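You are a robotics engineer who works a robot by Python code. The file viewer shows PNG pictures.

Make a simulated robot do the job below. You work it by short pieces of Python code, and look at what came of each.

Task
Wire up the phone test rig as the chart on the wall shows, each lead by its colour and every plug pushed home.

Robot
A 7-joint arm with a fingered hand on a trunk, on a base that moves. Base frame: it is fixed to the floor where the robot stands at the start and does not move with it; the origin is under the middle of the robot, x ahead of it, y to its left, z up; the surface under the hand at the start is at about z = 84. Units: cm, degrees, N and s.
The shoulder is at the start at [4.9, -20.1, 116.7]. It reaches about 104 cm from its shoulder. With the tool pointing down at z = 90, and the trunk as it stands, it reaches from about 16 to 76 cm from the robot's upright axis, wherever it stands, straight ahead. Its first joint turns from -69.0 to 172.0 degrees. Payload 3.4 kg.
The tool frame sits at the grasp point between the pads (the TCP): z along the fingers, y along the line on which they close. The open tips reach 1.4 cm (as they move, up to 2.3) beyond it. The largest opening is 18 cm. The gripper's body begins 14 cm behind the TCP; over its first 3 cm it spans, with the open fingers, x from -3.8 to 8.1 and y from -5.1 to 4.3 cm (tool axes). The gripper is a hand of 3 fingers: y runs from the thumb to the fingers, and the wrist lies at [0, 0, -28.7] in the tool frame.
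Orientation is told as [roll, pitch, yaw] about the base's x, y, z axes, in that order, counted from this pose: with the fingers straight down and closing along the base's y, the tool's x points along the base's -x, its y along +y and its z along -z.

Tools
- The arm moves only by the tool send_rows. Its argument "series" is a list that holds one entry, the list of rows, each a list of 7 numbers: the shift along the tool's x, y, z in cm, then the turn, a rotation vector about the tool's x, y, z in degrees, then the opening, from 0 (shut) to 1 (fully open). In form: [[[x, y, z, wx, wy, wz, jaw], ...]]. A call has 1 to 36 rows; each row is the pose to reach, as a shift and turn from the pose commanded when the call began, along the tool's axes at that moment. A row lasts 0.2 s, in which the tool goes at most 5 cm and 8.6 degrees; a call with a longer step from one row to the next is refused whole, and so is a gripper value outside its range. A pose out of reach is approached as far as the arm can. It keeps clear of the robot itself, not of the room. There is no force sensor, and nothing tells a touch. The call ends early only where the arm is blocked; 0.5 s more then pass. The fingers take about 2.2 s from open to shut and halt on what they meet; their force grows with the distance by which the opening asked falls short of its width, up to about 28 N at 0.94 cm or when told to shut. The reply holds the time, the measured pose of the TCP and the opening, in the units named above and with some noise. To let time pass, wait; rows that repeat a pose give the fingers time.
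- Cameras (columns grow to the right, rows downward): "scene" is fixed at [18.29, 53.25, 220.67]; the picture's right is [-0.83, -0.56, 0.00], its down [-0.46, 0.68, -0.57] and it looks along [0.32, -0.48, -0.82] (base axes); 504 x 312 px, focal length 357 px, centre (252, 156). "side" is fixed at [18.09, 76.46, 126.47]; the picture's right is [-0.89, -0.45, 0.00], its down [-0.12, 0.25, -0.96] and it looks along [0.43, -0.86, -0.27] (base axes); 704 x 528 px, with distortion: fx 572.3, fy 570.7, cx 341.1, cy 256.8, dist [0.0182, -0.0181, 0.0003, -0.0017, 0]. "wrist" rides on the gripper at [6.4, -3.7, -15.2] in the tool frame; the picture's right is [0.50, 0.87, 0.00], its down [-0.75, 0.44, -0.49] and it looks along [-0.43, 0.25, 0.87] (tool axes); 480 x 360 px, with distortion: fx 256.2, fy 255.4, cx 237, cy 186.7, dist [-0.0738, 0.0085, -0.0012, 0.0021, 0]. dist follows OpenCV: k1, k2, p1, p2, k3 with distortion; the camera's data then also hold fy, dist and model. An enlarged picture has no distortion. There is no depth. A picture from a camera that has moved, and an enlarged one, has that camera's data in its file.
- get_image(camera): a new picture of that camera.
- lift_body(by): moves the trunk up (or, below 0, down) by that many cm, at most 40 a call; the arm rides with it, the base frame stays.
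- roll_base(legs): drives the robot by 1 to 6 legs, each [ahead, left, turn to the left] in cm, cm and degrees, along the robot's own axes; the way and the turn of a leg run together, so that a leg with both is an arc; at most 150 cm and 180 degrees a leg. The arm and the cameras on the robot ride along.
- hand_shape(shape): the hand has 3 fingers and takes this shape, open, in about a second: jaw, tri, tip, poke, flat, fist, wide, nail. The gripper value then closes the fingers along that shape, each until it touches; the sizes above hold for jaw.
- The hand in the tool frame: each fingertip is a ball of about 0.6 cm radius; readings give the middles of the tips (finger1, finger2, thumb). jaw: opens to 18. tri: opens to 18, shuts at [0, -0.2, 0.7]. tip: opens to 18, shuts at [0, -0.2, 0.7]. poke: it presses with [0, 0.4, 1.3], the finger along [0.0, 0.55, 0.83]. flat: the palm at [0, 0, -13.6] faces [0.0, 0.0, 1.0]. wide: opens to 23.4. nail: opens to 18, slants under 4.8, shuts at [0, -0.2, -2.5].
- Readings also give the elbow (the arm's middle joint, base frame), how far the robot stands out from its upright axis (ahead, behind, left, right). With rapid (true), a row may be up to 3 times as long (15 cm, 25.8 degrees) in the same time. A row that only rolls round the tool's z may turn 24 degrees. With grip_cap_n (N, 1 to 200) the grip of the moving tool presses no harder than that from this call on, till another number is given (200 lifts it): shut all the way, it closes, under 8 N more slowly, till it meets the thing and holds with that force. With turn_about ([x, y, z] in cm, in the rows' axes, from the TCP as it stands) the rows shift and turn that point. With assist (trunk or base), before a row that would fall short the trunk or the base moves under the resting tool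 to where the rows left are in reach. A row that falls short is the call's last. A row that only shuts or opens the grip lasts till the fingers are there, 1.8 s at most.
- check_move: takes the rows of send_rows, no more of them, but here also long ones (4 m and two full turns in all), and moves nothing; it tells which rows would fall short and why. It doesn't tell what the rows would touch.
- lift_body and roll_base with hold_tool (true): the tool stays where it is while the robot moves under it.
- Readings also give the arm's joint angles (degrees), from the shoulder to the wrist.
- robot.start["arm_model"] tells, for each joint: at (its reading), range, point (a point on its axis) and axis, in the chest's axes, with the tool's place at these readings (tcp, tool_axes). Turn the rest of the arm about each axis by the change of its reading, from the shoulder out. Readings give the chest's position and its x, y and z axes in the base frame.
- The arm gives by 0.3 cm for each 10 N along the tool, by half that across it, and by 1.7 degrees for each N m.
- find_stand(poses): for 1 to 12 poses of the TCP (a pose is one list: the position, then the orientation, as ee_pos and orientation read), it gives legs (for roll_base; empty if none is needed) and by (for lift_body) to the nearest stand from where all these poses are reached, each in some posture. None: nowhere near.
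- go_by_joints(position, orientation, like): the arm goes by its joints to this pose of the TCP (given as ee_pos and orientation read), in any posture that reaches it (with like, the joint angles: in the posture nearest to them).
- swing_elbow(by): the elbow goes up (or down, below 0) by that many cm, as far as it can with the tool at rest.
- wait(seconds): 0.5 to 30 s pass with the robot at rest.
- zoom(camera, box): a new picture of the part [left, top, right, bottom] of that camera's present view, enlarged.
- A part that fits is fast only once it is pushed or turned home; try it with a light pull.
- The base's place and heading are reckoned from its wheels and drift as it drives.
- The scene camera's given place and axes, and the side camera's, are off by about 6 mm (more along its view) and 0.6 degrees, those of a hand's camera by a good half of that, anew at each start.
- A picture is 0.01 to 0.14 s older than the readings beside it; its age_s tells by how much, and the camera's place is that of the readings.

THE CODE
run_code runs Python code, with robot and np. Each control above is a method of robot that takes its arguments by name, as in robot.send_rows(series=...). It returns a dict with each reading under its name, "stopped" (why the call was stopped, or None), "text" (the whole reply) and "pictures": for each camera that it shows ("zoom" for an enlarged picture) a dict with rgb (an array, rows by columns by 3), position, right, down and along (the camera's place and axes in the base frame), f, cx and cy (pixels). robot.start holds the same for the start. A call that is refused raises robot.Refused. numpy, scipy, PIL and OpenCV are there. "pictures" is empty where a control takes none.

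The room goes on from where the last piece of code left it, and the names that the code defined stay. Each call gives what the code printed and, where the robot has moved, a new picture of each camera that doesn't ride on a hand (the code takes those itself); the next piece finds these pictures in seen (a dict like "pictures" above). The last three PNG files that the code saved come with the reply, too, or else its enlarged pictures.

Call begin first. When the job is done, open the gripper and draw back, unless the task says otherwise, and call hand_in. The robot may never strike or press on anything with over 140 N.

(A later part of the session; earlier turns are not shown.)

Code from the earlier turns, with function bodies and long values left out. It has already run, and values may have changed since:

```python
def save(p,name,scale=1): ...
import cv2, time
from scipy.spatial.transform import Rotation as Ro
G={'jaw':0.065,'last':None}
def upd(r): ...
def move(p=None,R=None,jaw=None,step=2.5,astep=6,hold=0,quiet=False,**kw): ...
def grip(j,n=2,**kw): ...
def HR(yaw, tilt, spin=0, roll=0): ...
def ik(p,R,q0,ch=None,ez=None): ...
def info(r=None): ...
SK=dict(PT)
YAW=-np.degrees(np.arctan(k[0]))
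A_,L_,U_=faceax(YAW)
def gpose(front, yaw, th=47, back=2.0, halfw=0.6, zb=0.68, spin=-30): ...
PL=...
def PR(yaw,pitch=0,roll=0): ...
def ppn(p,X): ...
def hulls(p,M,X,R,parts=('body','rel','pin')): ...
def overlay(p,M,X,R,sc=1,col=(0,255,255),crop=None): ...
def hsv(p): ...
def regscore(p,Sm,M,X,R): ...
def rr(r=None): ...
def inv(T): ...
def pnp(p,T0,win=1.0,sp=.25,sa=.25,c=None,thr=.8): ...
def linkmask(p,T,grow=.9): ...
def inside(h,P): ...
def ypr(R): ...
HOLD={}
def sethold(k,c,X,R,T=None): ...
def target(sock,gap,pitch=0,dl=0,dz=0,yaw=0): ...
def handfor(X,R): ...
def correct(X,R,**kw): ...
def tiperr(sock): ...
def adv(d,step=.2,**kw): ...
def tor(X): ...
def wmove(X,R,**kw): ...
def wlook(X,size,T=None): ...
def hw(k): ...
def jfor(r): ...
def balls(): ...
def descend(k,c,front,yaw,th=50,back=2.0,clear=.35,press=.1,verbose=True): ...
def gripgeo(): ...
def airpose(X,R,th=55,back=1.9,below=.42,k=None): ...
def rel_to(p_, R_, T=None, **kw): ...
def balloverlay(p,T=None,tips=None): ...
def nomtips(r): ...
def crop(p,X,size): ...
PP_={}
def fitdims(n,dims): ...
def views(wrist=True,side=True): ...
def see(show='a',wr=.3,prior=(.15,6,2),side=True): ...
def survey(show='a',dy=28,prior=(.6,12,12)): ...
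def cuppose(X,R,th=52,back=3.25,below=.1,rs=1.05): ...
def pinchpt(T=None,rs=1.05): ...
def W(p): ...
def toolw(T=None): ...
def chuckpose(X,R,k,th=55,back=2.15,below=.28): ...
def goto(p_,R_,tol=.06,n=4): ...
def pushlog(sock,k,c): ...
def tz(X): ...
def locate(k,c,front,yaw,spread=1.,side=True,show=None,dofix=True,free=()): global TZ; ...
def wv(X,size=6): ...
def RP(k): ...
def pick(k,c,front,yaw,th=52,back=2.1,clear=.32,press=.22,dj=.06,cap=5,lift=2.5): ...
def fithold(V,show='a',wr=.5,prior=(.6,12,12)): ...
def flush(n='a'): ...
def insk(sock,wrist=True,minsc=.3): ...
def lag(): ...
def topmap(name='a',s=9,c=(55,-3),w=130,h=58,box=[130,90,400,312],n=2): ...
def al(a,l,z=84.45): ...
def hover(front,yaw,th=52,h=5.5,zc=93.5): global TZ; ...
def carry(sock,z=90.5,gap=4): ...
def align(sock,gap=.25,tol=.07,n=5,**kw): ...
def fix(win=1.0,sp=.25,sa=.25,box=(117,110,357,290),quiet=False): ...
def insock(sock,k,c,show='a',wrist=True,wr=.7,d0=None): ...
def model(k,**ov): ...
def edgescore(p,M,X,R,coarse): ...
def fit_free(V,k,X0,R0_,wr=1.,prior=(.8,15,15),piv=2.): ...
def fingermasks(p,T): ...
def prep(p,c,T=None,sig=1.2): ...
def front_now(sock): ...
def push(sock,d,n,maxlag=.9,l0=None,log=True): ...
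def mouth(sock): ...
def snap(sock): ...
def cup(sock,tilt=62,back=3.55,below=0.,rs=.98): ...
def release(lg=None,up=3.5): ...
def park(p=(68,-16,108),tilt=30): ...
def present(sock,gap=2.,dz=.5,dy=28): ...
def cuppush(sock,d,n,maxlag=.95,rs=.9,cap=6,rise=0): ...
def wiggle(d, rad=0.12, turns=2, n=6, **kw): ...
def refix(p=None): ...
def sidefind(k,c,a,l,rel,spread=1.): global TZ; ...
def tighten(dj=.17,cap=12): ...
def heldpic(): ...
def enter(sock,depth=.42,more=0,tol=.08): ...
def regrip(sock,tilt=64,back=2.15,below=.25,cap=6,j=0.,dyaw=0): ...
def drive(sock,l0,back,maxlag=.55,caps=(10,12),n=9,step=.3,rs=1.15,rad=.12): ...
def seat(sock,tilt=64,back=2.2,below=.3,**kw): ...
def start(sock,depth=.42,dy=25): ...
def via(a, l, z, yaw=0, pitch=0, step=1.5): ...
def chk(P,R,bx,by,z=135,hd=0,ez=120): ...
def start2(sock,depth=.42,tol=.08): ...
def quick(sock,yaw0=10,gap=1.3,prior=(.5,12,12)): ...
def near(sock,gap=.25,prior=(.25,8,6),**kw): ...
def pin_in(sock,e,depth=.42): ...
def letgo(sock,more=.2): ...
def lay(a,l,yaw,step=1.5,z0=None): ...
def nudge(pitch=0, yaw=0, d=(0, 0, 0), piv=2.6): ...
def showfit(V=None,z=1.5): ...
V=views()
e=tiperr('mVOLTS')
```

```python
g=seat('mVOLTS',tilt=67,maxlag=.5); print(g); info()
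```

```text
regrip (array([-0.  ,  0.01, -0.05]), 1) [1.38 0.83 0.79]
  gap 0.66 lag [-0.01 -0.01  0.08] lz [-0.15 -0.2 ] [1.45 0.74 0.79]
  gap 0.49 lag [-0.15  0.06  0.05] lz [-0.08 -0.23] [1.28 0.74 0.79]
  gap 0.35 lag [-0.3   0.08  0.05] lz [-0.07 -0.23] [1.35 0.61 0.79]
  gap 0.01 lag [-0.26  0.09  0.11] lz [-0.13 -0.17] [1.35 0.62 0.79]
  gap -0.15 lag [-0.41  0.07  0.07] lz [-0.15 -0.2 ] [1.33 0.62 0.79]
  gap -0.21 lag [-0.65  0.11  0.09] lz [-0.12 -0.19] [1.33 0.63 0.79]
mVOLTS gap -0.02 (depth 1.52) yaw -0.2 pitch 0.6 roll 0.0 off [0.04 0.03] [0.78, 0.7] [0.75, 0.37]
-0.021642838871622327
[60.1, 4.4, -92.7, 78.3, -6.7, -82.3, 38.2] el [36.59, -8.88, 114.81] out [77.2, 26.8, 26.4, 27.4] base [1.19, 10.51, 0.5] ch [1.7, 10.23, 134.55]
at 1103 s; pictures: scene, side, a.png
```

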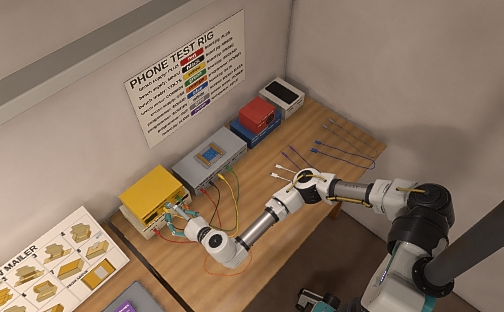

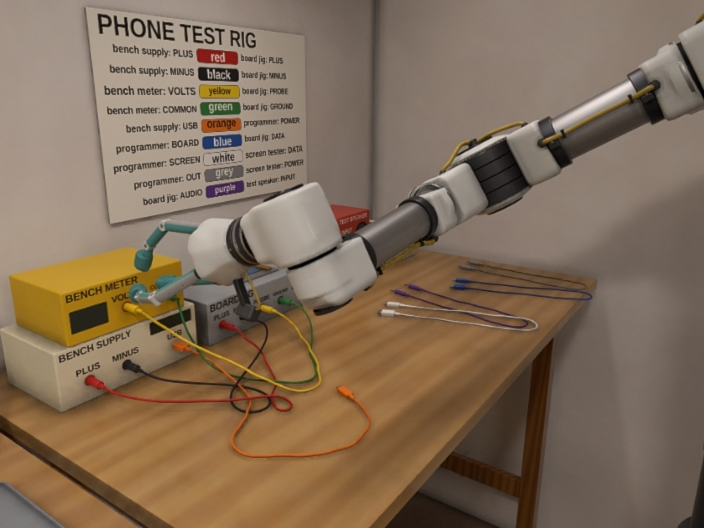

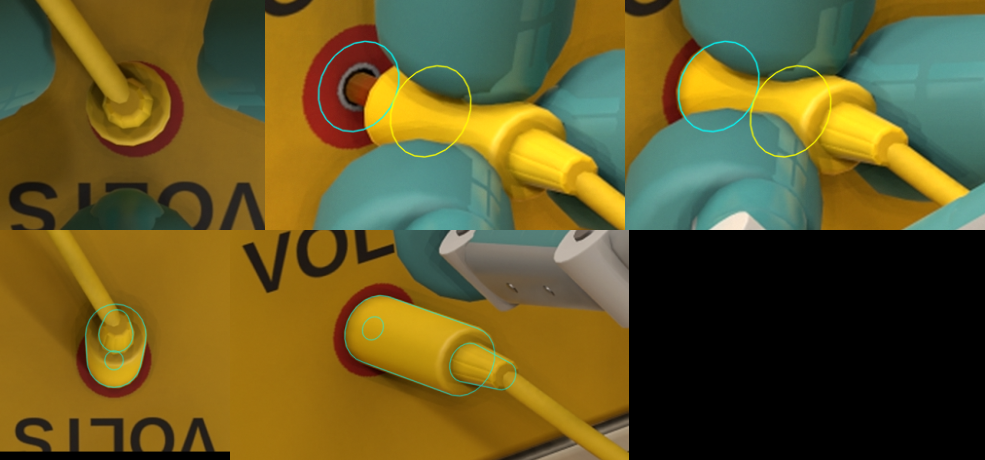

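```python
move(G['p']-A_*6+[0,0,3],quiet=True); move(al(62,5,100),HR(YAW,45,-30),step=3,quiet=True); info()
for n,v in PP_.items():
    if n[:2] in('wh','pu','bl','gy'): print(n,v[0],'a,l %.1f %.1f'%(v[2]@A_,v[2]@L_),'rel yaw %.1f'%(v[3]-YAW))
def chk2(P,R,bx,by,hd=0,ez=112,q0=(35,50,-70,105,0,-60,20.)):
    C=Ro.from_euler('z',hd,degrees=True).as_matrix()
    q,e,el=ik(np.array(P),R,np.array(q0),ch=(np.array([bx,by,134.7]),C),ez=ez); return q.round(0),round(float(e),2),el.round(0)
for b in((1.5,10,0),(4,8,-20)):
    print(b)
    for n in('whC','puR','blC','gyR'):
        v=PP_[n]; TZ=83.87; p_,R_=gpose(v[2],v[3],th=48); print(' ',n,*chk2(p_,R_,*b))
    for s in('jDATA','pBOARD','tDATA','tPOWER','kINPUT'):
        print(' ',s,*chk2(SK[s]-A_*3,HR(YAW,48,-30),*b),*chk2(SK[s]-A_*3,HR(YAW,64,-30),*b))
```

```text
[52.7, 44.6, -80.7, 125.3, 13.1, -88.6, 27.5] el [27.57, -34.19, 116.92] out [63.5, 26.9, 26.4, 52.7] base [1.18, 10.5, 0.5] ch [1.54, 9.85, 134.63]
whA A a,l 61.8 -13.8 rel yaw 19.8
whC C a,l 63.5 -18.7 rel yaw 19.9
puL aud a,l 66.0 -26.2 rel yaw -7.3
puR aud a,l 65.4 -31.4 rel yaw -8.2
blA A a,l 57.0 -37.1 rel yaw 19.5
blC C a,l 58.7 -42.0 rel yaw 19.1
gyL bar a,l 62.3 -53.0 rel yaw -1.1
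gyR bar a,l 62.2 -58.3 rel yaw -2.1
(1.5, 10, 0)
  whC [-10.  56. -18. 110.  25. -33. -31.] 0.0 [  2. -41. 112.]
  puR [ -9.  56. -19. 104.   5. -43.   4.] 0.0 [  3. -41. 112.]
  blC [-23.  51.  20.  72. -79.  42.  56.] 0.0 [ -3. -40. 112.]
  gyR [-10.  52.  20.  52. -85.  38.  64.] 0.0 [  3. -41. 112.]
  jDATA [ 37.  45. -66.  93.   6. -54.  15.] 0.0 [ 22. -35. 112.] [ 36.  46. -76.  87. -25. -47.  44.] 0.0 [ 21. -35. 112.]
  pBOARD [ 18.  53. -37.  89.  18. -40. -10.] 0.0 [ 14. -39. 112.] [ 15.  55. -44.  80. -32. -22.  40.] 0.0 [ 12. -40. 112.]
  tDATA [ 15.  51. -11.  69.  54. -36. -61.] 0.0 [ 13. -39. 112.] [ 10.  54. -26.  57.  -7.   6.   9.] 0.0 [ 10. -40. 112.]
  tPOWER [ 24.  46.   2.  53.  60. -44. -87.] 0.0 [ 17. -38. 112.] [ 19.  51. -24.  35. -22.  23.  18.] 0.0 [ 14. -39. 112.]
  kINPUT [ 18.  52. -27. 100.  24. -52. -17.] 0.0 [ 14. -39. 112.] [ 10.  55. -32.  95.  -9. -32.  12.] 0.0 [ 10. -40. 112.]
(4, 8, -20)
  whC [ 28.  50. -62. 105.  25. -33. -27.] 0.0 [  3. -42. 112.]
  puR [ 29.  50. -62.  99.   6. -44.   6.] 0.0 [  3. -42. 112.]
  blC [  9.  54. -20.  93.  74. -40. -87.] 0.0 [ -5. -42. 112.]
  gyR [ 20.  50. -22.  73.  65. -36. -75.] 0.0 [  0. -42. 112.]
  jDATA [ 51.  25. -84.  84.   8. -52.  13.] 0.0 [ 21. -33. 112.] [ 51.  27. -96.  79. -23. -45.  44.] 0.0 [ 20. -34. 112.]
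  pBOARD [ 43.  37. -67.  82.  20. -39. -10.] 0.0 [ 13. -39. 112.] [ 42.  40. -77.  73. -30. -22.  41.] 0.0 [ 12. -40. 112.]
  tDATA [ 41.  37. -39.  62.  52. -37. -63.] 0.0 [ 13. -39. 112.] [ 39.  42. -60.  52.  -4.   5.   7.] 0.0 [ 10. -40. 112.]
  tPOWER [ 46.  23.  -3.  41.  45. -48. -97.] 0.06 [ 20. -35. 113.] [ 43.  33. -45.  23. -31.  26.  18.] 0.0 [ 16. -38. 112.]
  kINPUT [ 42.  37. -56.  92.  24. -52. -18.] 0.0 [ 13. -39. 112.] [ 39.  42. -66.  89.  -8. -32.  13.] 0.0 [ 10. -40. 112.]
at 1107 s; pictures: scene, side
```

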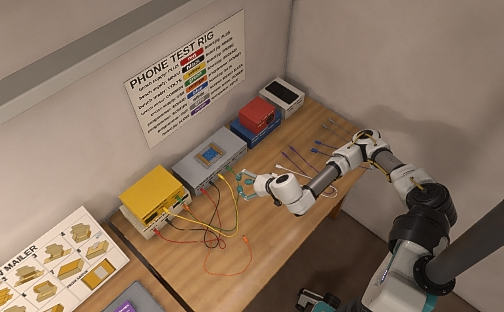

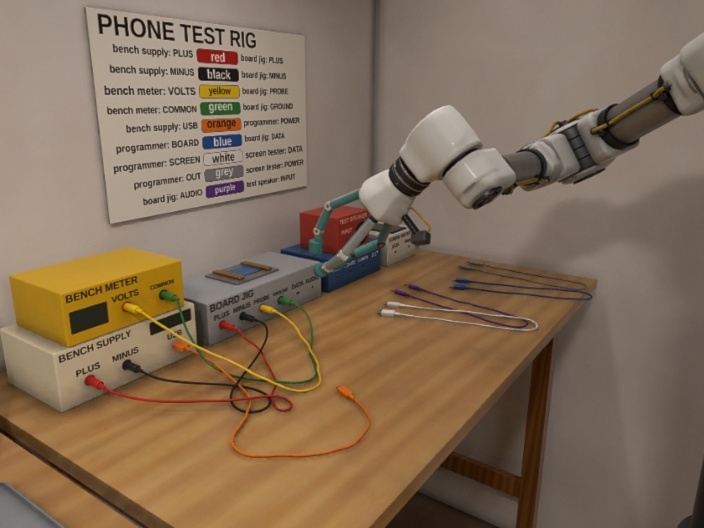

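```python
def wallgap():
    r=G['last']; el=np.array(r['elbow']); return round(float(el@L_+64-9.5),1)
def elb(z=113):
    e=G['last']['elbow'][2]
    if e>z+3: upd(robot.swing_elbow(by=z-e)); info()
def goplug(k,c,a,l,rel,th=48,spread=1.,h=5.,zc=92,dyaw=0):
    f,y=sidefind(k,c,a,l,rel,spread=spread)
    if abs(G['jaw']-jfor(RP(k)+.45))>.03: grip(jfor(RP(k)+.45),grip_cap_n=200)
    hover(f,y+dyaw,th=th,h=h,zc=zc); print('wall gap',wallgap())
    try: f,y=locate(k,c,f,y,spread=.6)
    except RuntimeError as e: print(e); save(np.hstack([G['sf']]+G['pics']),'a.png'); raise
    save(np.hstack([G['sf']]+G['pics']),'a.png'); return f,y
elb(110)
f,y=goplug('A','white',61.8,-13.8,19.8)
```

```text
[40.5, 39.9, -66.1, 124.5, 8.6, -91.8, 16.9] el [24.9, -31.9, 111.62] out [63.4, 26.9, 26.4, 50.8] base [1.19, 10.51, 0.5] ch [1.57, 9.95, 134.68]
side: a,l 61.9 -13.9 rel yaw 20.8 score 1.05
[17.6, 76.2, -59.3, 116.7, 2.1, -29.8, 12.6] el [9.04, -46.27, 123.87] out [58.8, 27.0, 26.4, 65.3] base [1.19, 10.51, 0.5] ch [1.49, 9.67, 134.56]
wall gap 10.1
plug [ 59.09 -22.79  84.33] (a,l 61.8 -13.7) yaw 10.6 score 0.88 {}
at 1111 s; pictures: scene, side, a.png
```

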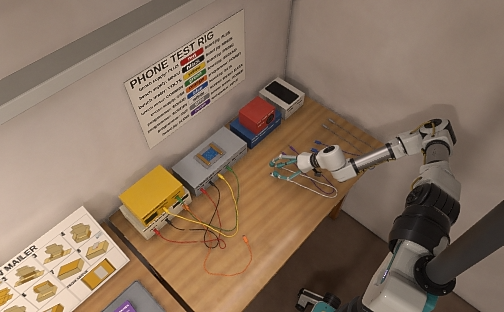

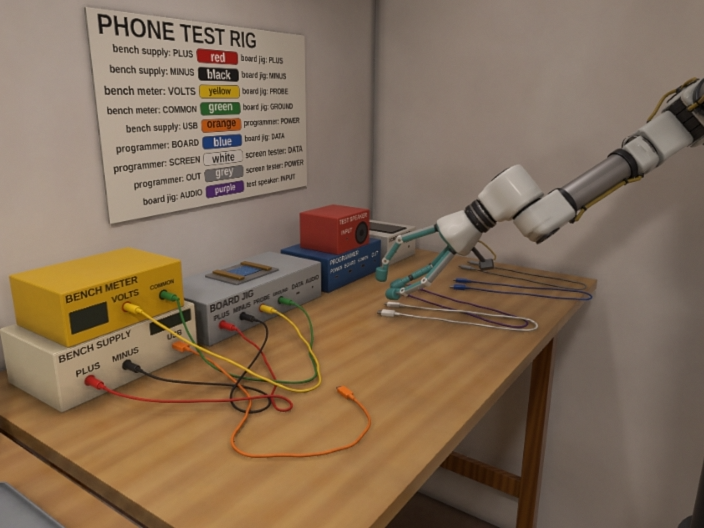

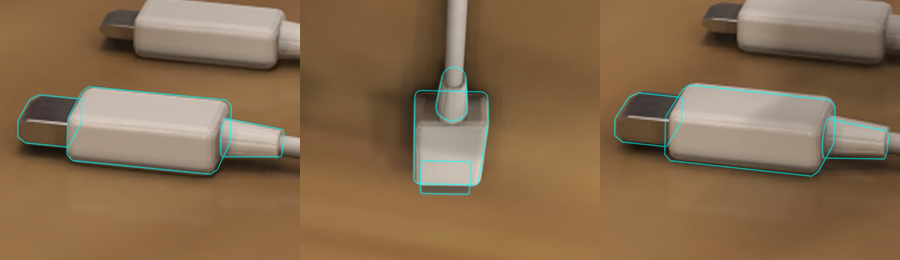

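```python
pick('A','white',f,y,th=48,back=1.85,press=.3,dj=.07,cap=4,lift=1.2); im0=G['pics'][-1]
lay(54,0,32,step=2)
f,y=goplug('C','white',63.5,-18.7,19.9,spread=1.2,zc=90)
```

```text
centre -0.05 axial 0.41 yaw -0.2 sc 0.67; ez 0.01 down [ 0.14 -0.04  0.49] [0.86 2.98 0.86] [1.89 1.97 1.78]
closed [1.41 0.83 1.23] lifted [1.53 1.28 1.49]
via 54 0 85.21900000000001 [1.63 1.28 1.49]
via 54 0 84.46900000000001 [1.63 1.28 1.53]
side: a,l 63.5 -18.8 rel yaw 19.9 score 1.07
[17.4, 79.3, -58.3, 111.6, 4.3, -22.6, 12.7] el [8.53, -47.01, 125.6] out [59.9, 27.0, 26.4, 65.7] base [1.19, 10.51, 0.5] ch [1.45, 9.63, 134.66]
wall gap 9.3
plug [ 60.   -27.87  84.28] (a,l 63.5 -18.6) yaw 10.4 score 0.86 {}
at 1129 s; pictures: scene, side, a.png
```

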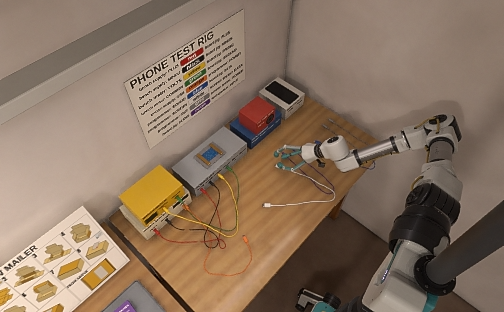

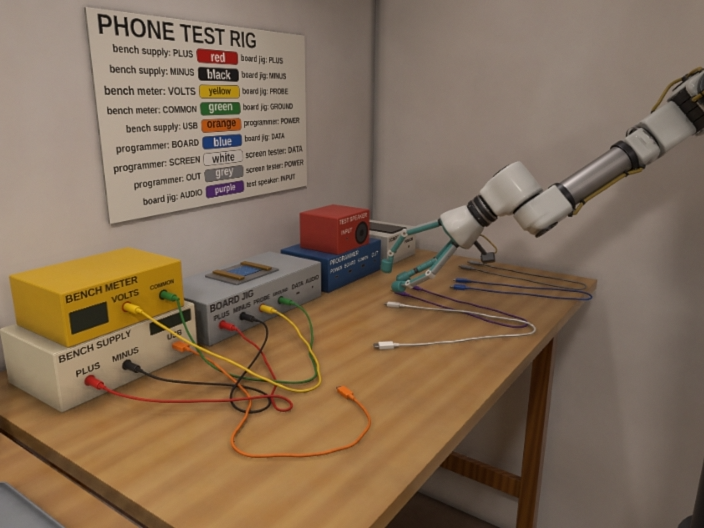

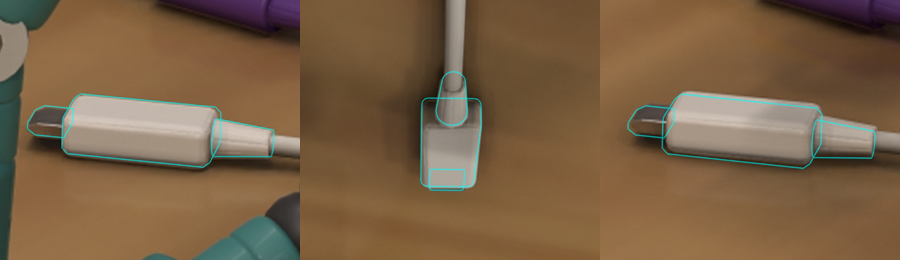

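```python
pick('C','white',f,y,th=48,back=1.85,press=.3,dj=.07,cap=4,lift=1.2); im0=G['pics'][-1]
lay(57,-6,32,step=2)
elb(110)
f,y=goplug('aud','purple',66,-26.2,-7.3,spread=1.5,zc=90)
```

```text
centre 0.10 axial 0.37 yaw 0.3 sc 0.73; ez 0.09 down [0.18 0.07 0.44] [0.73 2.7  0.77] [1.82 1.86 1.58]
closed [1.31 0.75 1.12] lifted [1.32 0.81 1.31]
via 57 -6 85.165 [1.32 0.81 1.31]
via 57 -6 84.415 [1.32 0.81 1.31]
[-8.8, 53.6, -22.8, 124.7, 24.6, -44.5, -35.6] el [2.95, -39.73, 110.49] out [55.5, 27.0, 26.4, 59.6] base [1.19, 10.51, 0.5] ch [1.28, 9.83, 134.6]
side: a,l 66.0 -26.4 rel yaw -7.2 score 1.09
[-5.8, 42.4, -8.8, 112.4, 8.2, -57.8, -15.0] el [3.93, -35.15, 105.91] out [61.2, 27.0, 26.4, 54.6] base [1.19, 10.51, 0.5] ch [1.35, 9.8, 134.67]
wall gap 20.3
plug [ 61.31 -35.7   84.39] (a,l 66.0 -26.2) yaw -15.5 score 0.99 {}
at 1148 s; pictures: scene, side, a.png
```

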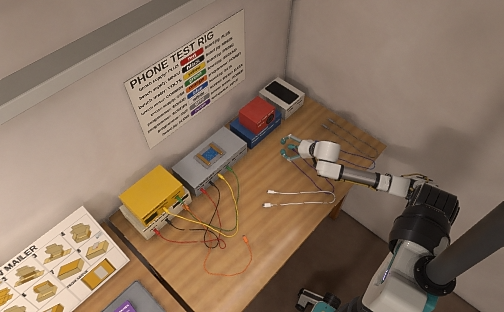

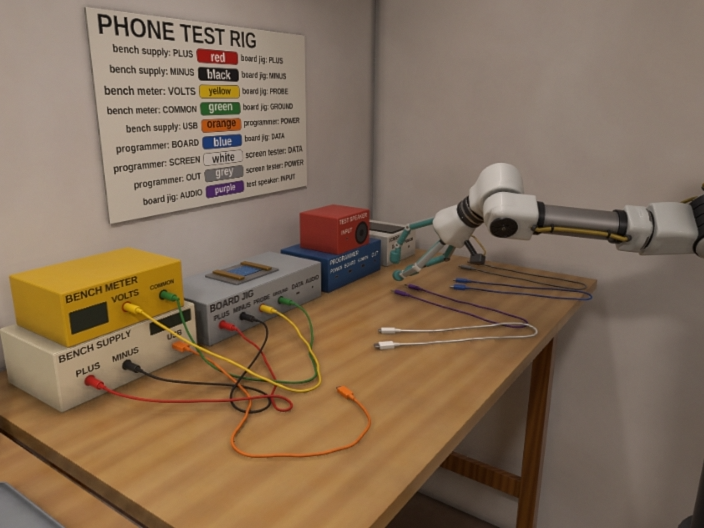

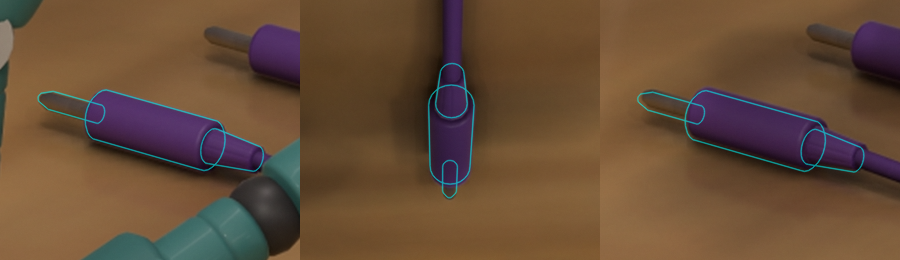

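```python
fP,yP=f,y
spot=al(66,-17,84.3); TZ=tz(spot); grip(jfor(1.2),grip_cap_n=200)
for th in(25,36,48,54):
    gp,gR=gpose(spot,YAW,th=th,back=1.9,halfw=.45,zb=.62)
    wmove(gp+[0,0,2.5],gR,quiet=True,step=1.5); out=[]
    for dz in(.6,.3,.1,-.1,-.3):
        r=wmove(gp+[0,0,dz],gR,quiet=True,step=.2); G['Tn']=fix(quiet=True)[0]; c,R=toolw(G['Tn']); t=np.array(r['fingertips'])@R.T+c
        out.append('%.1f: %.2f %.2f lag %.2f'%(dz,t[0,2]-TZ,t[2,2]-TZ,lag()[2]))
    print(th,' | '.join(out),rr())
    wmove(gp+[0,0,2.5],gR,quiet=True,step=1.)
save(np.zeros((8,8,3),'u1'),'a.png')
```

```text
25 0.6: 1.14 1.22 lag -0.03 | 0.3: 0.84 0.92 lag -0.03 | 0.1: 0.89 0.89 lag 0.14 | -0.1: 0.85 0.84 lag 0.30 | -0.3: 0.80 0.81 lag 0.46 [1.24 1.15 1.12]
36 0.6: 1.07 1.16 lag -0.04 | 0.3: 0.81 0.91 lag 0.01 | 0.1: 0.84 0.91 lag 0.13 | -0.1: 0.81 0.83 lag 0.30 | -0.3: 0.81 0.75 lag 0.43 [1.14 1.15 1.08]
48 0.6: 1.16 1.27 lag 0.05 | 0.3: 0.83 0.93 lag 0.01 | 0.1: 0.75 0.84 lag 0.14 | -0.1: 0.83 0.74 lag 0.21 | -0.3: 0.71 0.76 lag 0.43 [1.3  1.15 1.12]
54 0.6: 1.20 1.16 lag 0.02 | 0.3: 0.91 0.88 lag 0.04 | 0.1: 0.76 0.76 lag 0.09 | -0.1: 0.72 0.72 lag 0.24 | -0.3: 0.79 0.72 lag 0.39 [1.26 1.15 1.08]
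at 1179 s; pictures: scene, side, a.png
```

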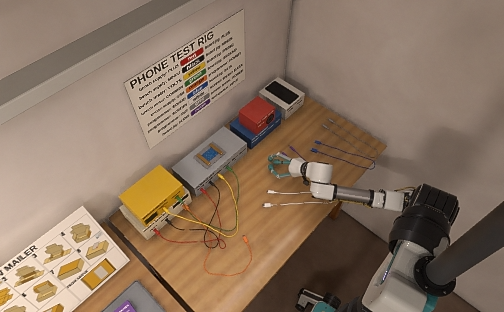

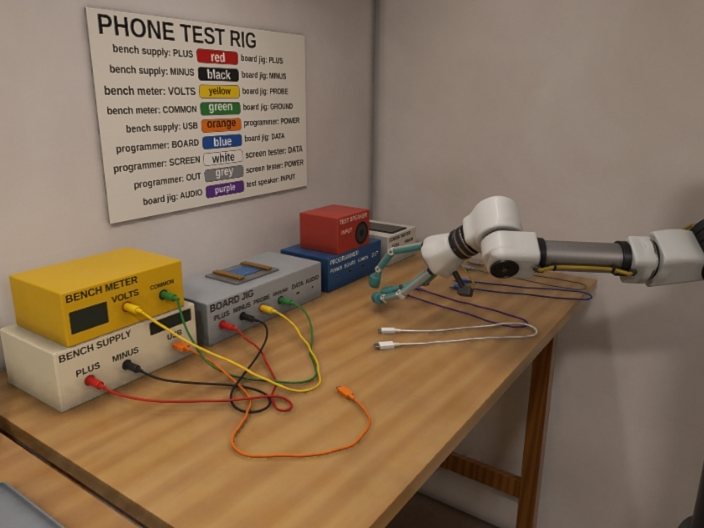

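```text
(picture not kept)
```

```python
f,y=fP,yP
grip(jfor(1.6),grip_cap_n=200); hover(f,y,th=52,h=4,zc=88)
pick('aud','purple',f,y,th=52,back=1.85,press=.25,dj=.07,cap=2.5,lift=1.2); ims=[p[:230] for p in G['pics'][-2:]]
see(None,wr=.5,prior=(.4,10,10)); gripgeo(); G['log']=ims+[G['im']]; flush()
```

```text
[-8.5, 41.1, -9.4, 110.9, 1.5, -51.4, -11.5] el [2.16, -34.51, 104.92] out [61.0, 27.0, 26.4, 53.8] base [1.19, 10.51, 0.5] ch [1.4, 9.79, 134.58]
centre -0.06 axial -0.22 yaw 0.1 sc 0.88; ez -0.01 down [0.14 0.04 0.39] [0.72 2.71 0.79] [1.6  1.65 1.48]
closed [1.12 0.77 0.99] lifted [1.13 0.7  0.99]
  in hand [-0.08  0.01  0.09] [-2.41 -2.14] ypr [-8.7  -0.22  0.  ] [0.33, 0.19]
  pinch 1.72 behind, 0.27 above axis; top tip 1.13 behind, 1.30 above; lean 52.4
at 1190 s; pictures: scene, side, a.png
```

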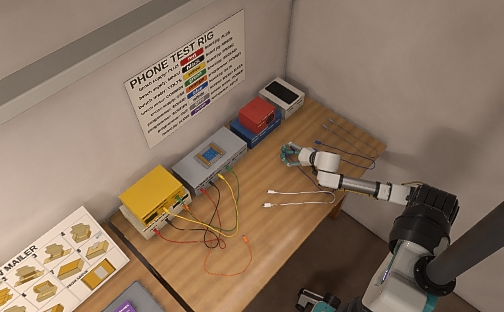

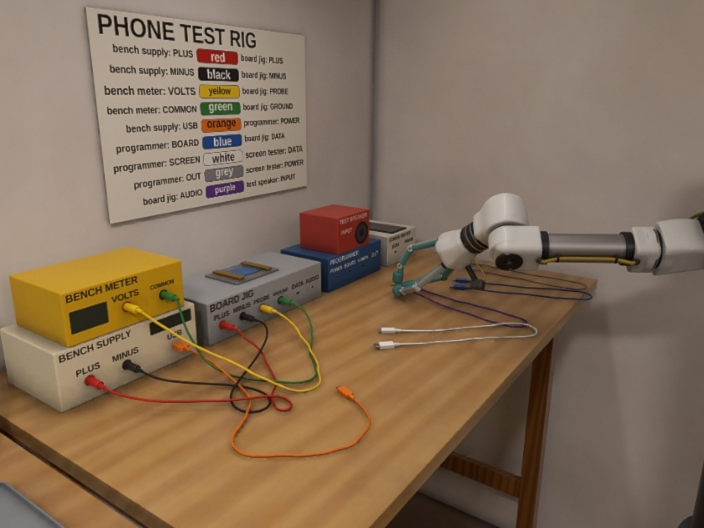

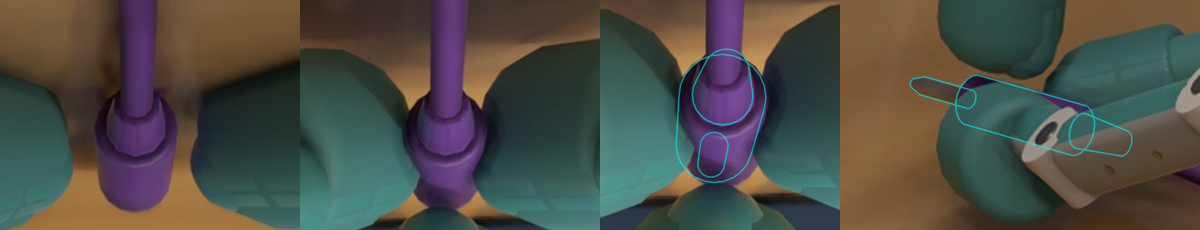

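```python
via(72.5,-13,87.3,yaw=3,step=2.2); quick('jAUDIO',yaw0=0,gap=1.,prior=(.3,8,8)); tiperr('jAUDIO'); save(np.hstack([showfit(),cv2.resize(mouth('jAUDIO'),None,fx=1.5,fy=1.5)]),'a.png'); info()
```

```text
via 72.5 -13 87.3 [1.13 0.7  0.99]
  in hand [-0.01 -0.04 -0.08] [-1.42 -0.52] ypr [-0.05 -1.46  0.08] [0.36, 0.01]
  pinch 1.71 behind, 0.35 above axis; top tip 1.15 behind, 1.39 above; lean 53.7
  tip depth,left,up [-0.8   0.12 -0.17] r [1.1  0.7  0.99]
[12.7, 30.7, -24.5, 96.5, 1.4, -51.1, -19.1] el [13.79, -28.12, 102.03] out [71.9, 26.9, 26.4, 47.3] base [1.2, 10.51, 0.5] ch [1.49, 9.94, 134.62]
at 1193 s; pictures: scene, side, a.png
```

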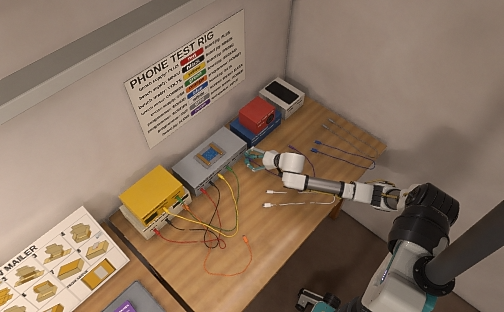

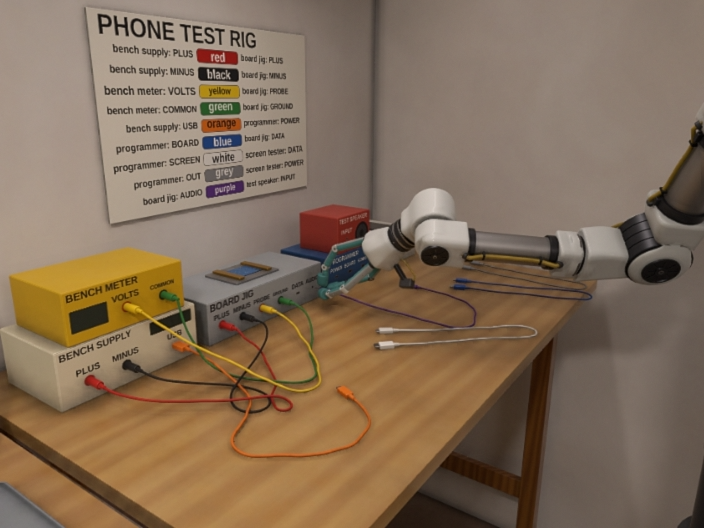

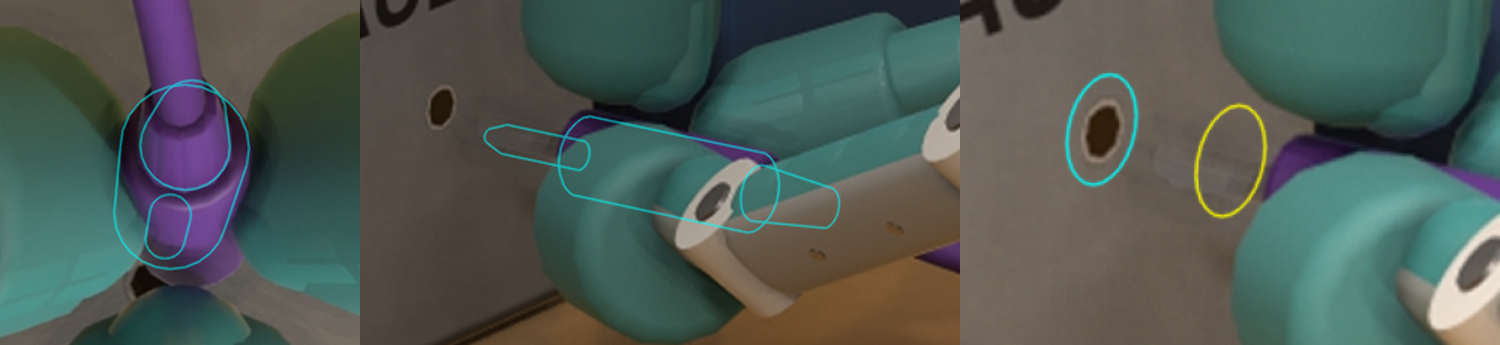

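```python
def multi(V=None,yaws=(-5,0,5),pits=(-4,0,4),prior=(.3,8,8),piv=2.6,wr=.5,verbose=True):
    V=V or G['V']; X0,R0h=HOLD['X'].copy(),HOLD['R'].copy(); res=[]; k=HOLD['k']; Rt=toolw(G['Tn'])[1]
    for dy_ in yaws:
        for dp in pits:
            P=X0-R0h[:,0]*piv; Rn=R0h@PR(dy_,dp); X,R,sc,x=fit_free(V,k,P+Rn[:,0]*piv,Rn,wr,prior)
            rs=[float(regscore(p,p['Sm'],model(k),X,R)) for p in V]; res.append((sum(sc)+wr*sum(rs),X,R,sc,rs))
    res.sort(key=lambda r:-r[0])
    if verbose:
        for r in res[:4]: print('   %.2f'%r[0],r[3],np.round(r[4],2),ypr(Rt@r[2])-[YAW,0,0],r[1])
    b=res[0]; HOLD.update(X=b[1],R=b[2]); nudge(); G['sc']=b[3]; gripgeo()
multi(yaws=(0,5,9),pits=(0,4)); tiperr('jAUDIO'); save(showfit(),'a.png')
```

```text
   0.82 [0.36, 0.01] [0.81 0.08] [ 0.07 -1.6   0.08] [-0.27  0.02  2.25]
   0.80 [0.34, 0.01] [0.82 0.08] [ 0.17 -1.54  0.08] [-0.27  0.02  2.25]
   0.76 [0.36, -0.04] [0.83 0.06] [ 8.22 -0.76  0.27] [-0.09  0.36  2.22]
   0.76 [0.36, -0.04] [0.82 0.06] [ 8.63 -0.7   0.3 ] [-0.09  0.38  2.21]
  pinch 1.70 behind, 0.35 above axis; top tip 1.16 behind, 1.39 above; lean 53.9
  tip depth,left,up [-0.8   0.13 -0.18] r [1.1  0.7  0.99]
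at 1193 s; pictures: a.png
```

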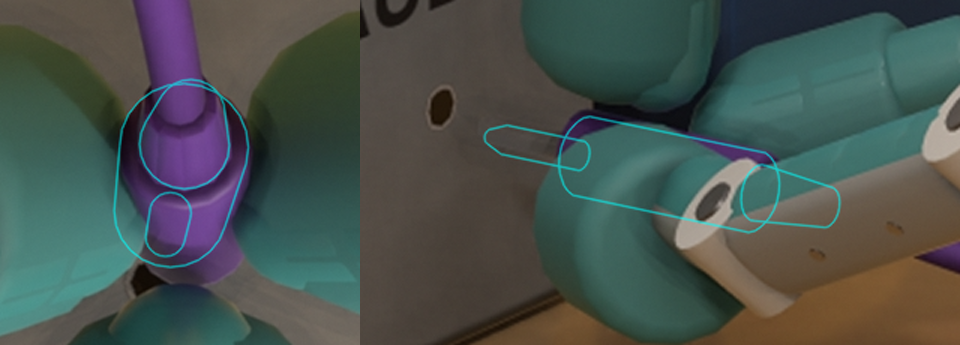

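```python
def enh(im,lo=1,hi=99):
    a=im.astype(float); g=a.mean(2); l,h=np.percentile(g,[lo,hi]); return np.clip((a-l)/(h-l)*255,0,255).astype('u1')
def showfit(V=None,z=1.5,sock=None,raw=True):
    V=V or G['V']; k=HOLD['k']; out=[]
    for v in V:
        if v['cam']=='wrist': out.append(cv2.resize(overlay(v,model(k),HOLD['X'],HOLD['R'],1,crop=(240,230)),None,fx=z,fy=z,interpolation=cv2.INTER_CUBIC))
        else:
            # close-up round the pin, contrast stretched
            c=ppn(v,(HOLD['X']+HOLD['R'][:,0]*.5)[None])[0]; s=v['f']/((HOLD['X']-v['position'])@v['along']); w=2.0*s; h=1.3*s; Z=230*z/(2*h)
            Mx=np.array([[Z,0,-(c[0]-w*.85)*Z],[0,Z,-(c[1]-h)*Z]]); im=cv2.warpAffine(v['rgb'],Mx,(int(2*w*Z),int(230*z)),flags=cv2.INTER_CUBIC,borderMode=cv2.BORDER_REPLICATE); im=enh(im); o=im.copy()
            for H in hulls(v,model(k),HOLD['X'],HOLD['R']):
                P=np.asarray(H,float).reshape(-1,2)@Mx[:,:2].T+Mx[:,2]; cv2.polylines(o,[(P*16).astype('i4')],True,(0,255,255),1,cv2.LINE_AA,4)
            out+=[o,im] if raw else [o]
    return np.hstack(out)
nudge(pitch=3.3,yaw=6.3); tiperr('jAUDIO'); gripgeo(); save(showfit(),'a.png')
```

```text
  tip depth,left,up [-0.82  0.56  0.05] r [1.1  0.7  0.99]
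  pinch 1.68 behind, 0.30 above axis; top tip 1.07 behind, 1.31 above; lean 50.5
at 1193 s; pictures: a.png
```

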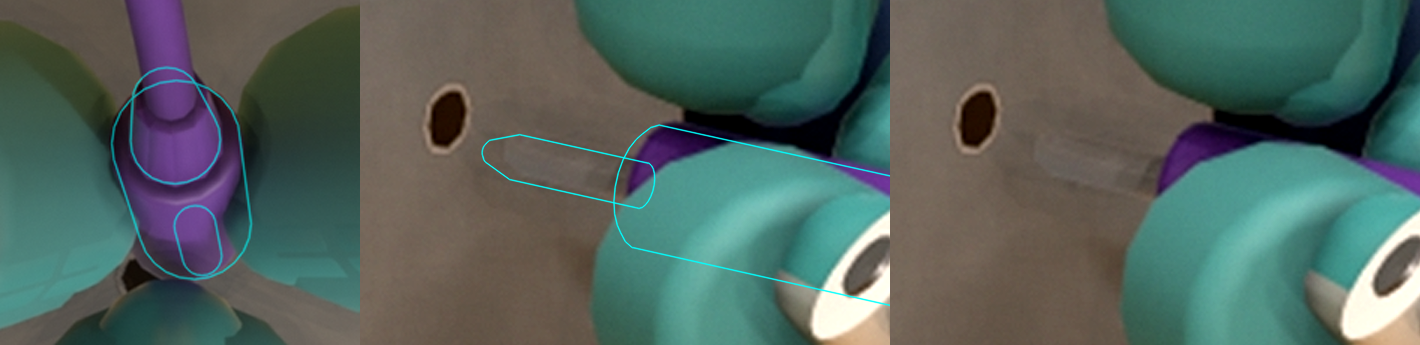

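```python
nudge(d=(-.14,.06,.03)); correct(*target('jAUDIO',.2),astep=5); G['V']=views(); e=tiperr('jAUDIO'); save(showfit(),'a.png')
```

```text
tip depth,left,up [-0.24 -0.01  0.12] r [1.1  0.7  0.99]
at 1193 s; pictures: scene, side, a.png
```

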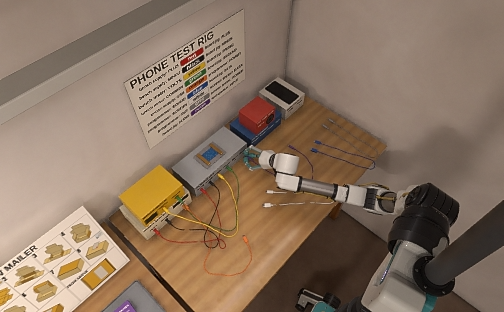

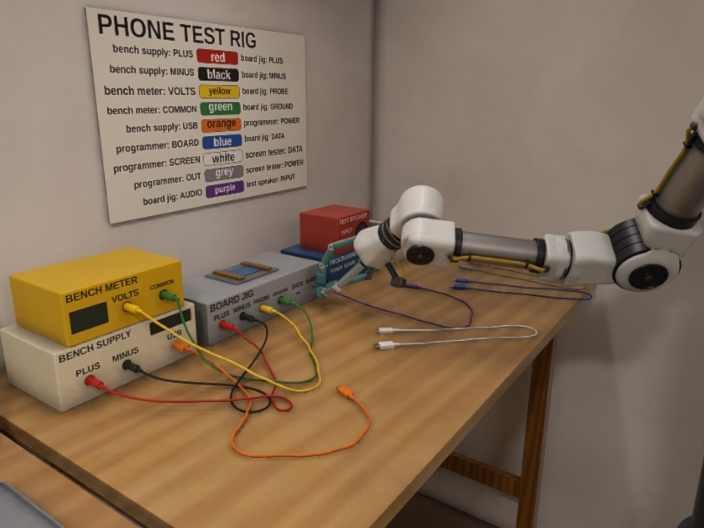

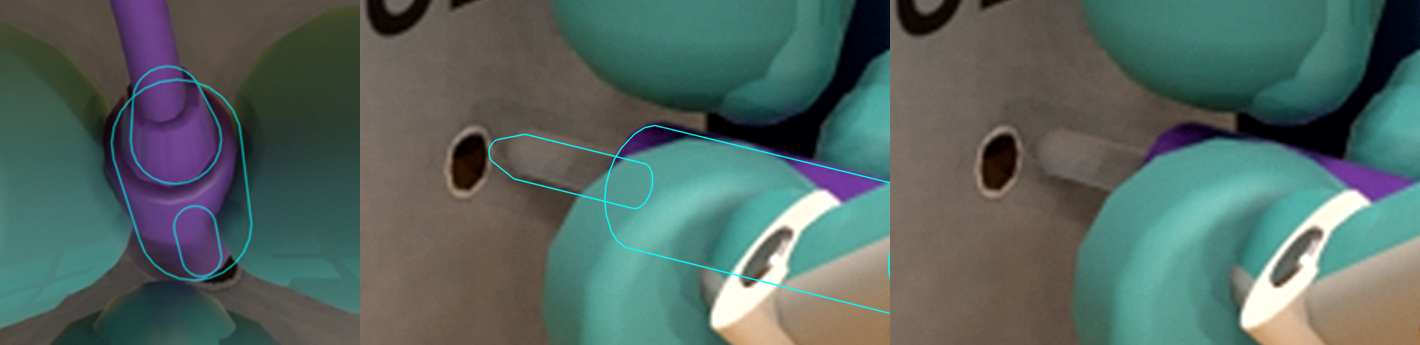

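```python
def sockring(sock,k):
    P=PL[k]; t=np.linspace(0,2*np.pi,24)
    if 'd' in P: Q=np.c_[0*t,np.cos(t),np.sin(t)]*(P['pd']/2+.03)
    else: Q=np.array([[0,1,1],[0,1,-1],[0,-1,-1],[0,-1,1]])*[0,P['pw']/2+.03,P['ph']/2+.03]
    return SK[sock]+Q@PR(YAW).T
def showfit(V=None,z=1.5,sock=None,raw=True):
    V=V or G['V']; k=HOLD['k']; out=[]; p,Rt=toolw(G['Tn'])
    for v in V:
        wr=v['cam']=='wrist'
        c=ppn(v,(HOLD['X']+HOLD['R'][:,0]*(-1.2 if wr else .5))[None])[0]; s=v['f']/((HOLD['X']-v['position'])@v['along']); w=(1.35 if wr else 1.9)*s; h=(1.45 if wr else 1.3)*s; Z=230*z/(2*h)
        Mx=np.array([[Z,0,-(c[0]-w*(1 if wr else .85))*Z],[0,Z,-(c[1]-h)*Z]]); im=cv2.warpAffine(v['rgb'],Mx,(int(2*w*Z),int(230*z)),flags=cv2.INTER_CUBIC,borderMode=cv2.BORDER_REPLICATE); im=enh(im); o=im.copy()
        Ls=[(H,(0,255,255)) for H in hulls(v,model(k),HOLD['X'],HOLD['R'])]
        if sock: Ls.append((ppn(v,(sockring(sock,k)-p)@Rt),(255,255,0)))
        for H,col in Ls:
            P=np.asarray(H,float).reshape(-1,2)@Mx[:,:2].T+Mx[:,2]; cv2.polylines(o,[(P*16).astype('i4')],True,col,1,cv2.LINE_AA,4)
        out+=[o,im] if raw else [o]
    return np.hstack(out)
save(showfit(sock='jAUDIO'),'a.png')
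```

```text
at 1193 s; pictures: a.png
```

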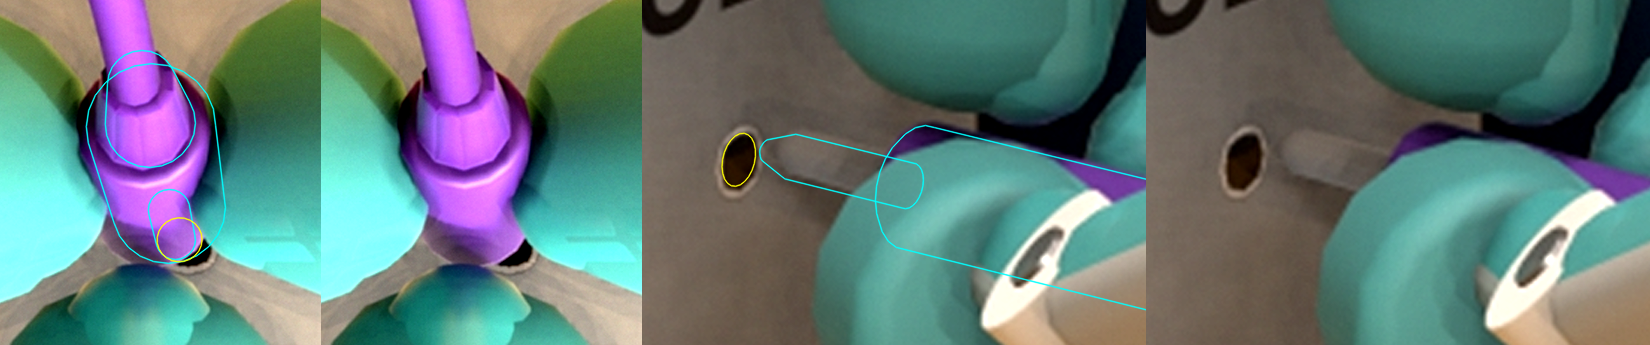

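```python
nudge(yaw=-2,pitch=-.5,d=(0,-.06,-.02)); correct(*target('jAUDIO',.15,dl=.1,dz=.02),astep=5); G['V']=views(); e=tiperr('jAUDIO'); save(showfit(sock='jAUDIO'),'a.png')
```

```text
tip depth,left,up [-0.13  0.09 -0.04] r [1.16 0.7  0.99]
at 1194 s; pictures: scene, side, a.png
```

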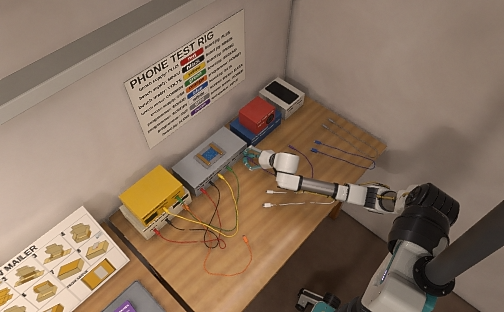

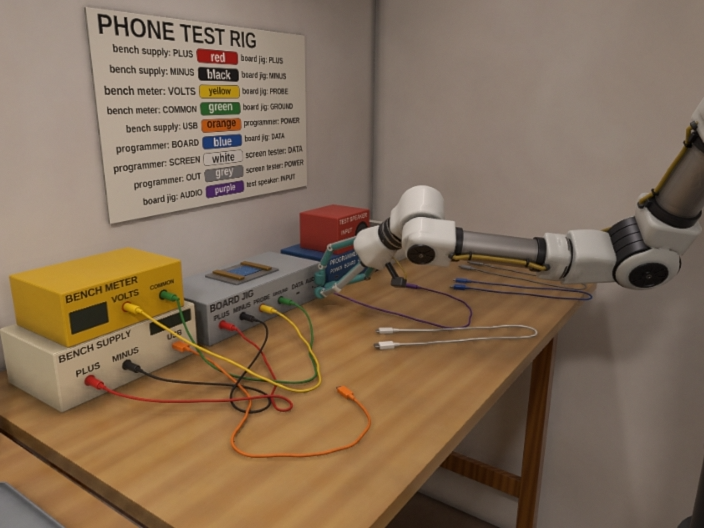

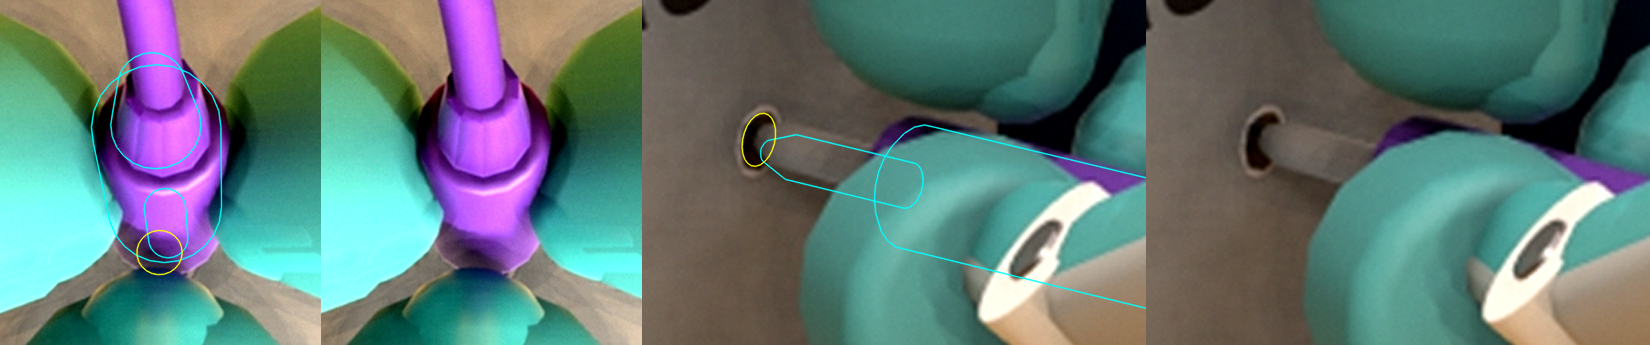

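```python
l0=lag(); move(G['p']+G['T'][0].T@(A_*.3-L_*.03),step=.15,quiet=True); wiggle(.25,rad=.05,turns=1); G['V']=views(); e=tiperr('jAUDIO'); print(lag()-l0); save(showfit(sock='jAUDIO'),'a.png')
```

```text
tip depth,left,up [ 0.42  0.05 -0.02] r [0.9  0.82 1.05]
[ 0.   -0.02  0.02]
at 1197 s; pictures: scene, side, a.png
```

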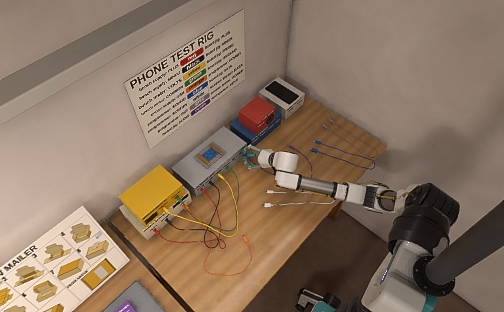

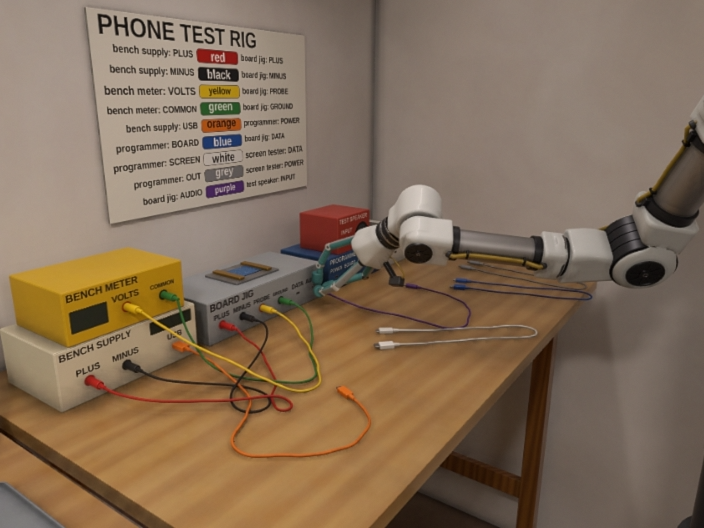

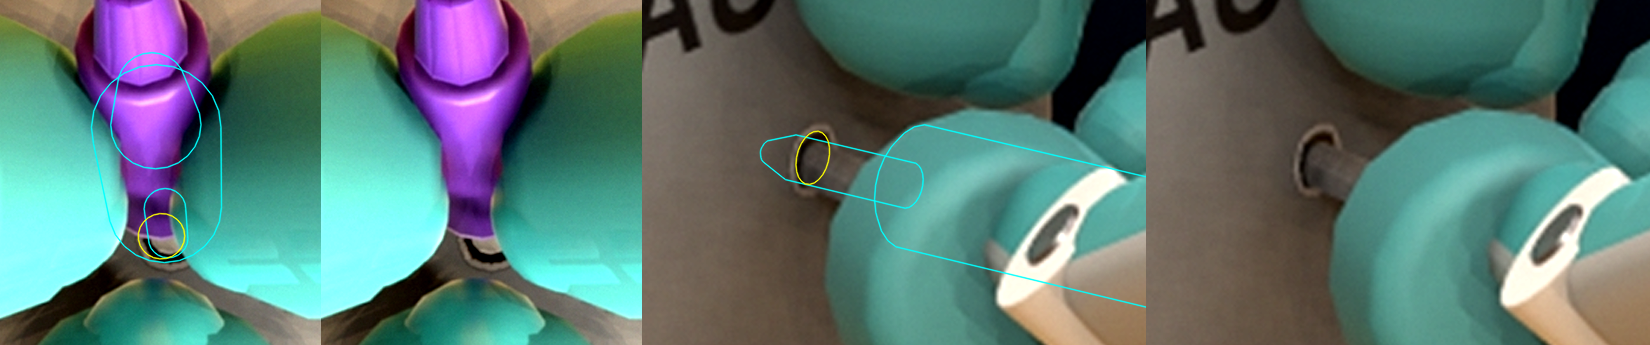

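```python
G['log']=[]; g=letgo('jAUDIO',more=0); G['log'].append(mouth('jAUDIO')); flush()
```

```text
jAUDIO gap 1.02 (depth 0.37) yaw 2.1 pitch 9.4 roll -0.0 off [0.06 0.01] [1.02, 0.2] [1.53, 0.14]
at 1199 s; pictures: scene, side, a.png
```

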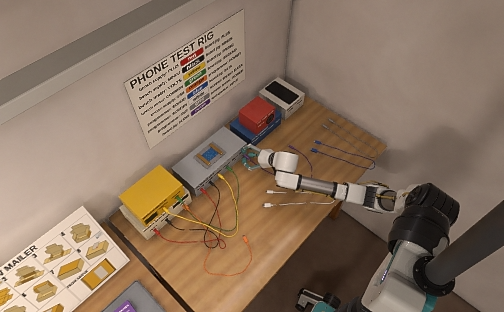

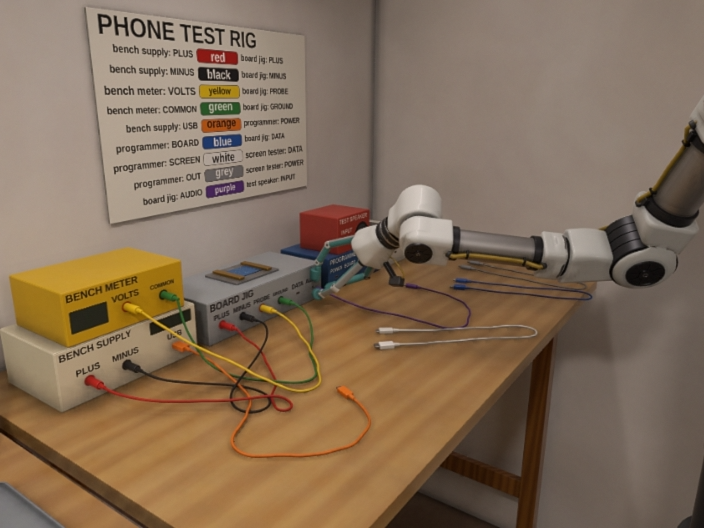

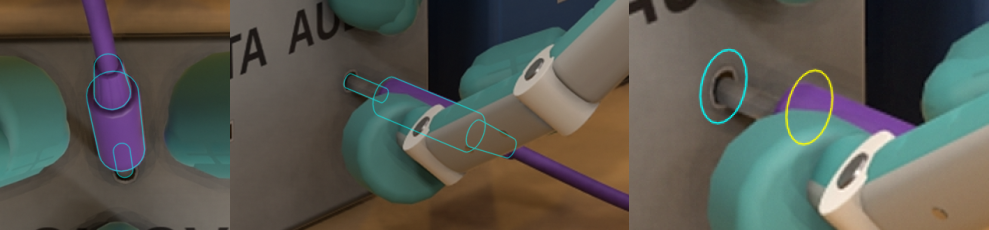

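```python
g=seat('jAUDIO',tilt=63,below=.3,maxlag=.5); print(g); info()
```

```text
regrip (array([ 0.06, -0.03,  0.06]), 1) [1.12 1.03 0.8 ]
  gap 0.59 lag [-0.16 -0.02  0.  ] lz [-0.09 -0.28] [1.03 0.82 0.8 ]
  gap 0.29 lag [-0.16 -0.04 -0.04] lz [-0.1  -0.32] [1.03 0.82 0.8 ]
  gap 0.13 lag [-0.3   0.02 -0.04] lz [-0.05 -0.33] [1.03 0.85 0.8 ]
  gap -0.20 lag [-0.27  0.   -0.05] lz [-0.06 -0.33] [1.03 0.85 0.8 ]
  gap -0.41 lag [-0.36  0.02 -0.05] lz [-0.05 -0.33] [1.03 0.85 0.85]
  gap -0.50 lag [-0.58  0.03 -0.07] lz [-0.04 -0.35] [1.03 0.88 0.85]
jAUDIO gap 0.05 (depth 1.34) yaw -0.3 pitch -1.6 roll -0.0 off [0.04 0.02] [0.67, 0.61] [0.86, 1.09]
0.05427552250738299
[5.1, 27.5, -19.7, 101.8, -14.3, -45.1, -12.0] el [9.46, -26.37, 100.02] out [70.7, 26.9, 26.4, 45.3] base [1.19, 10.51, 0.5] ch [1.46, 10.02, 134.64]
at 1229 s; pictures: scene, side, a.png
```

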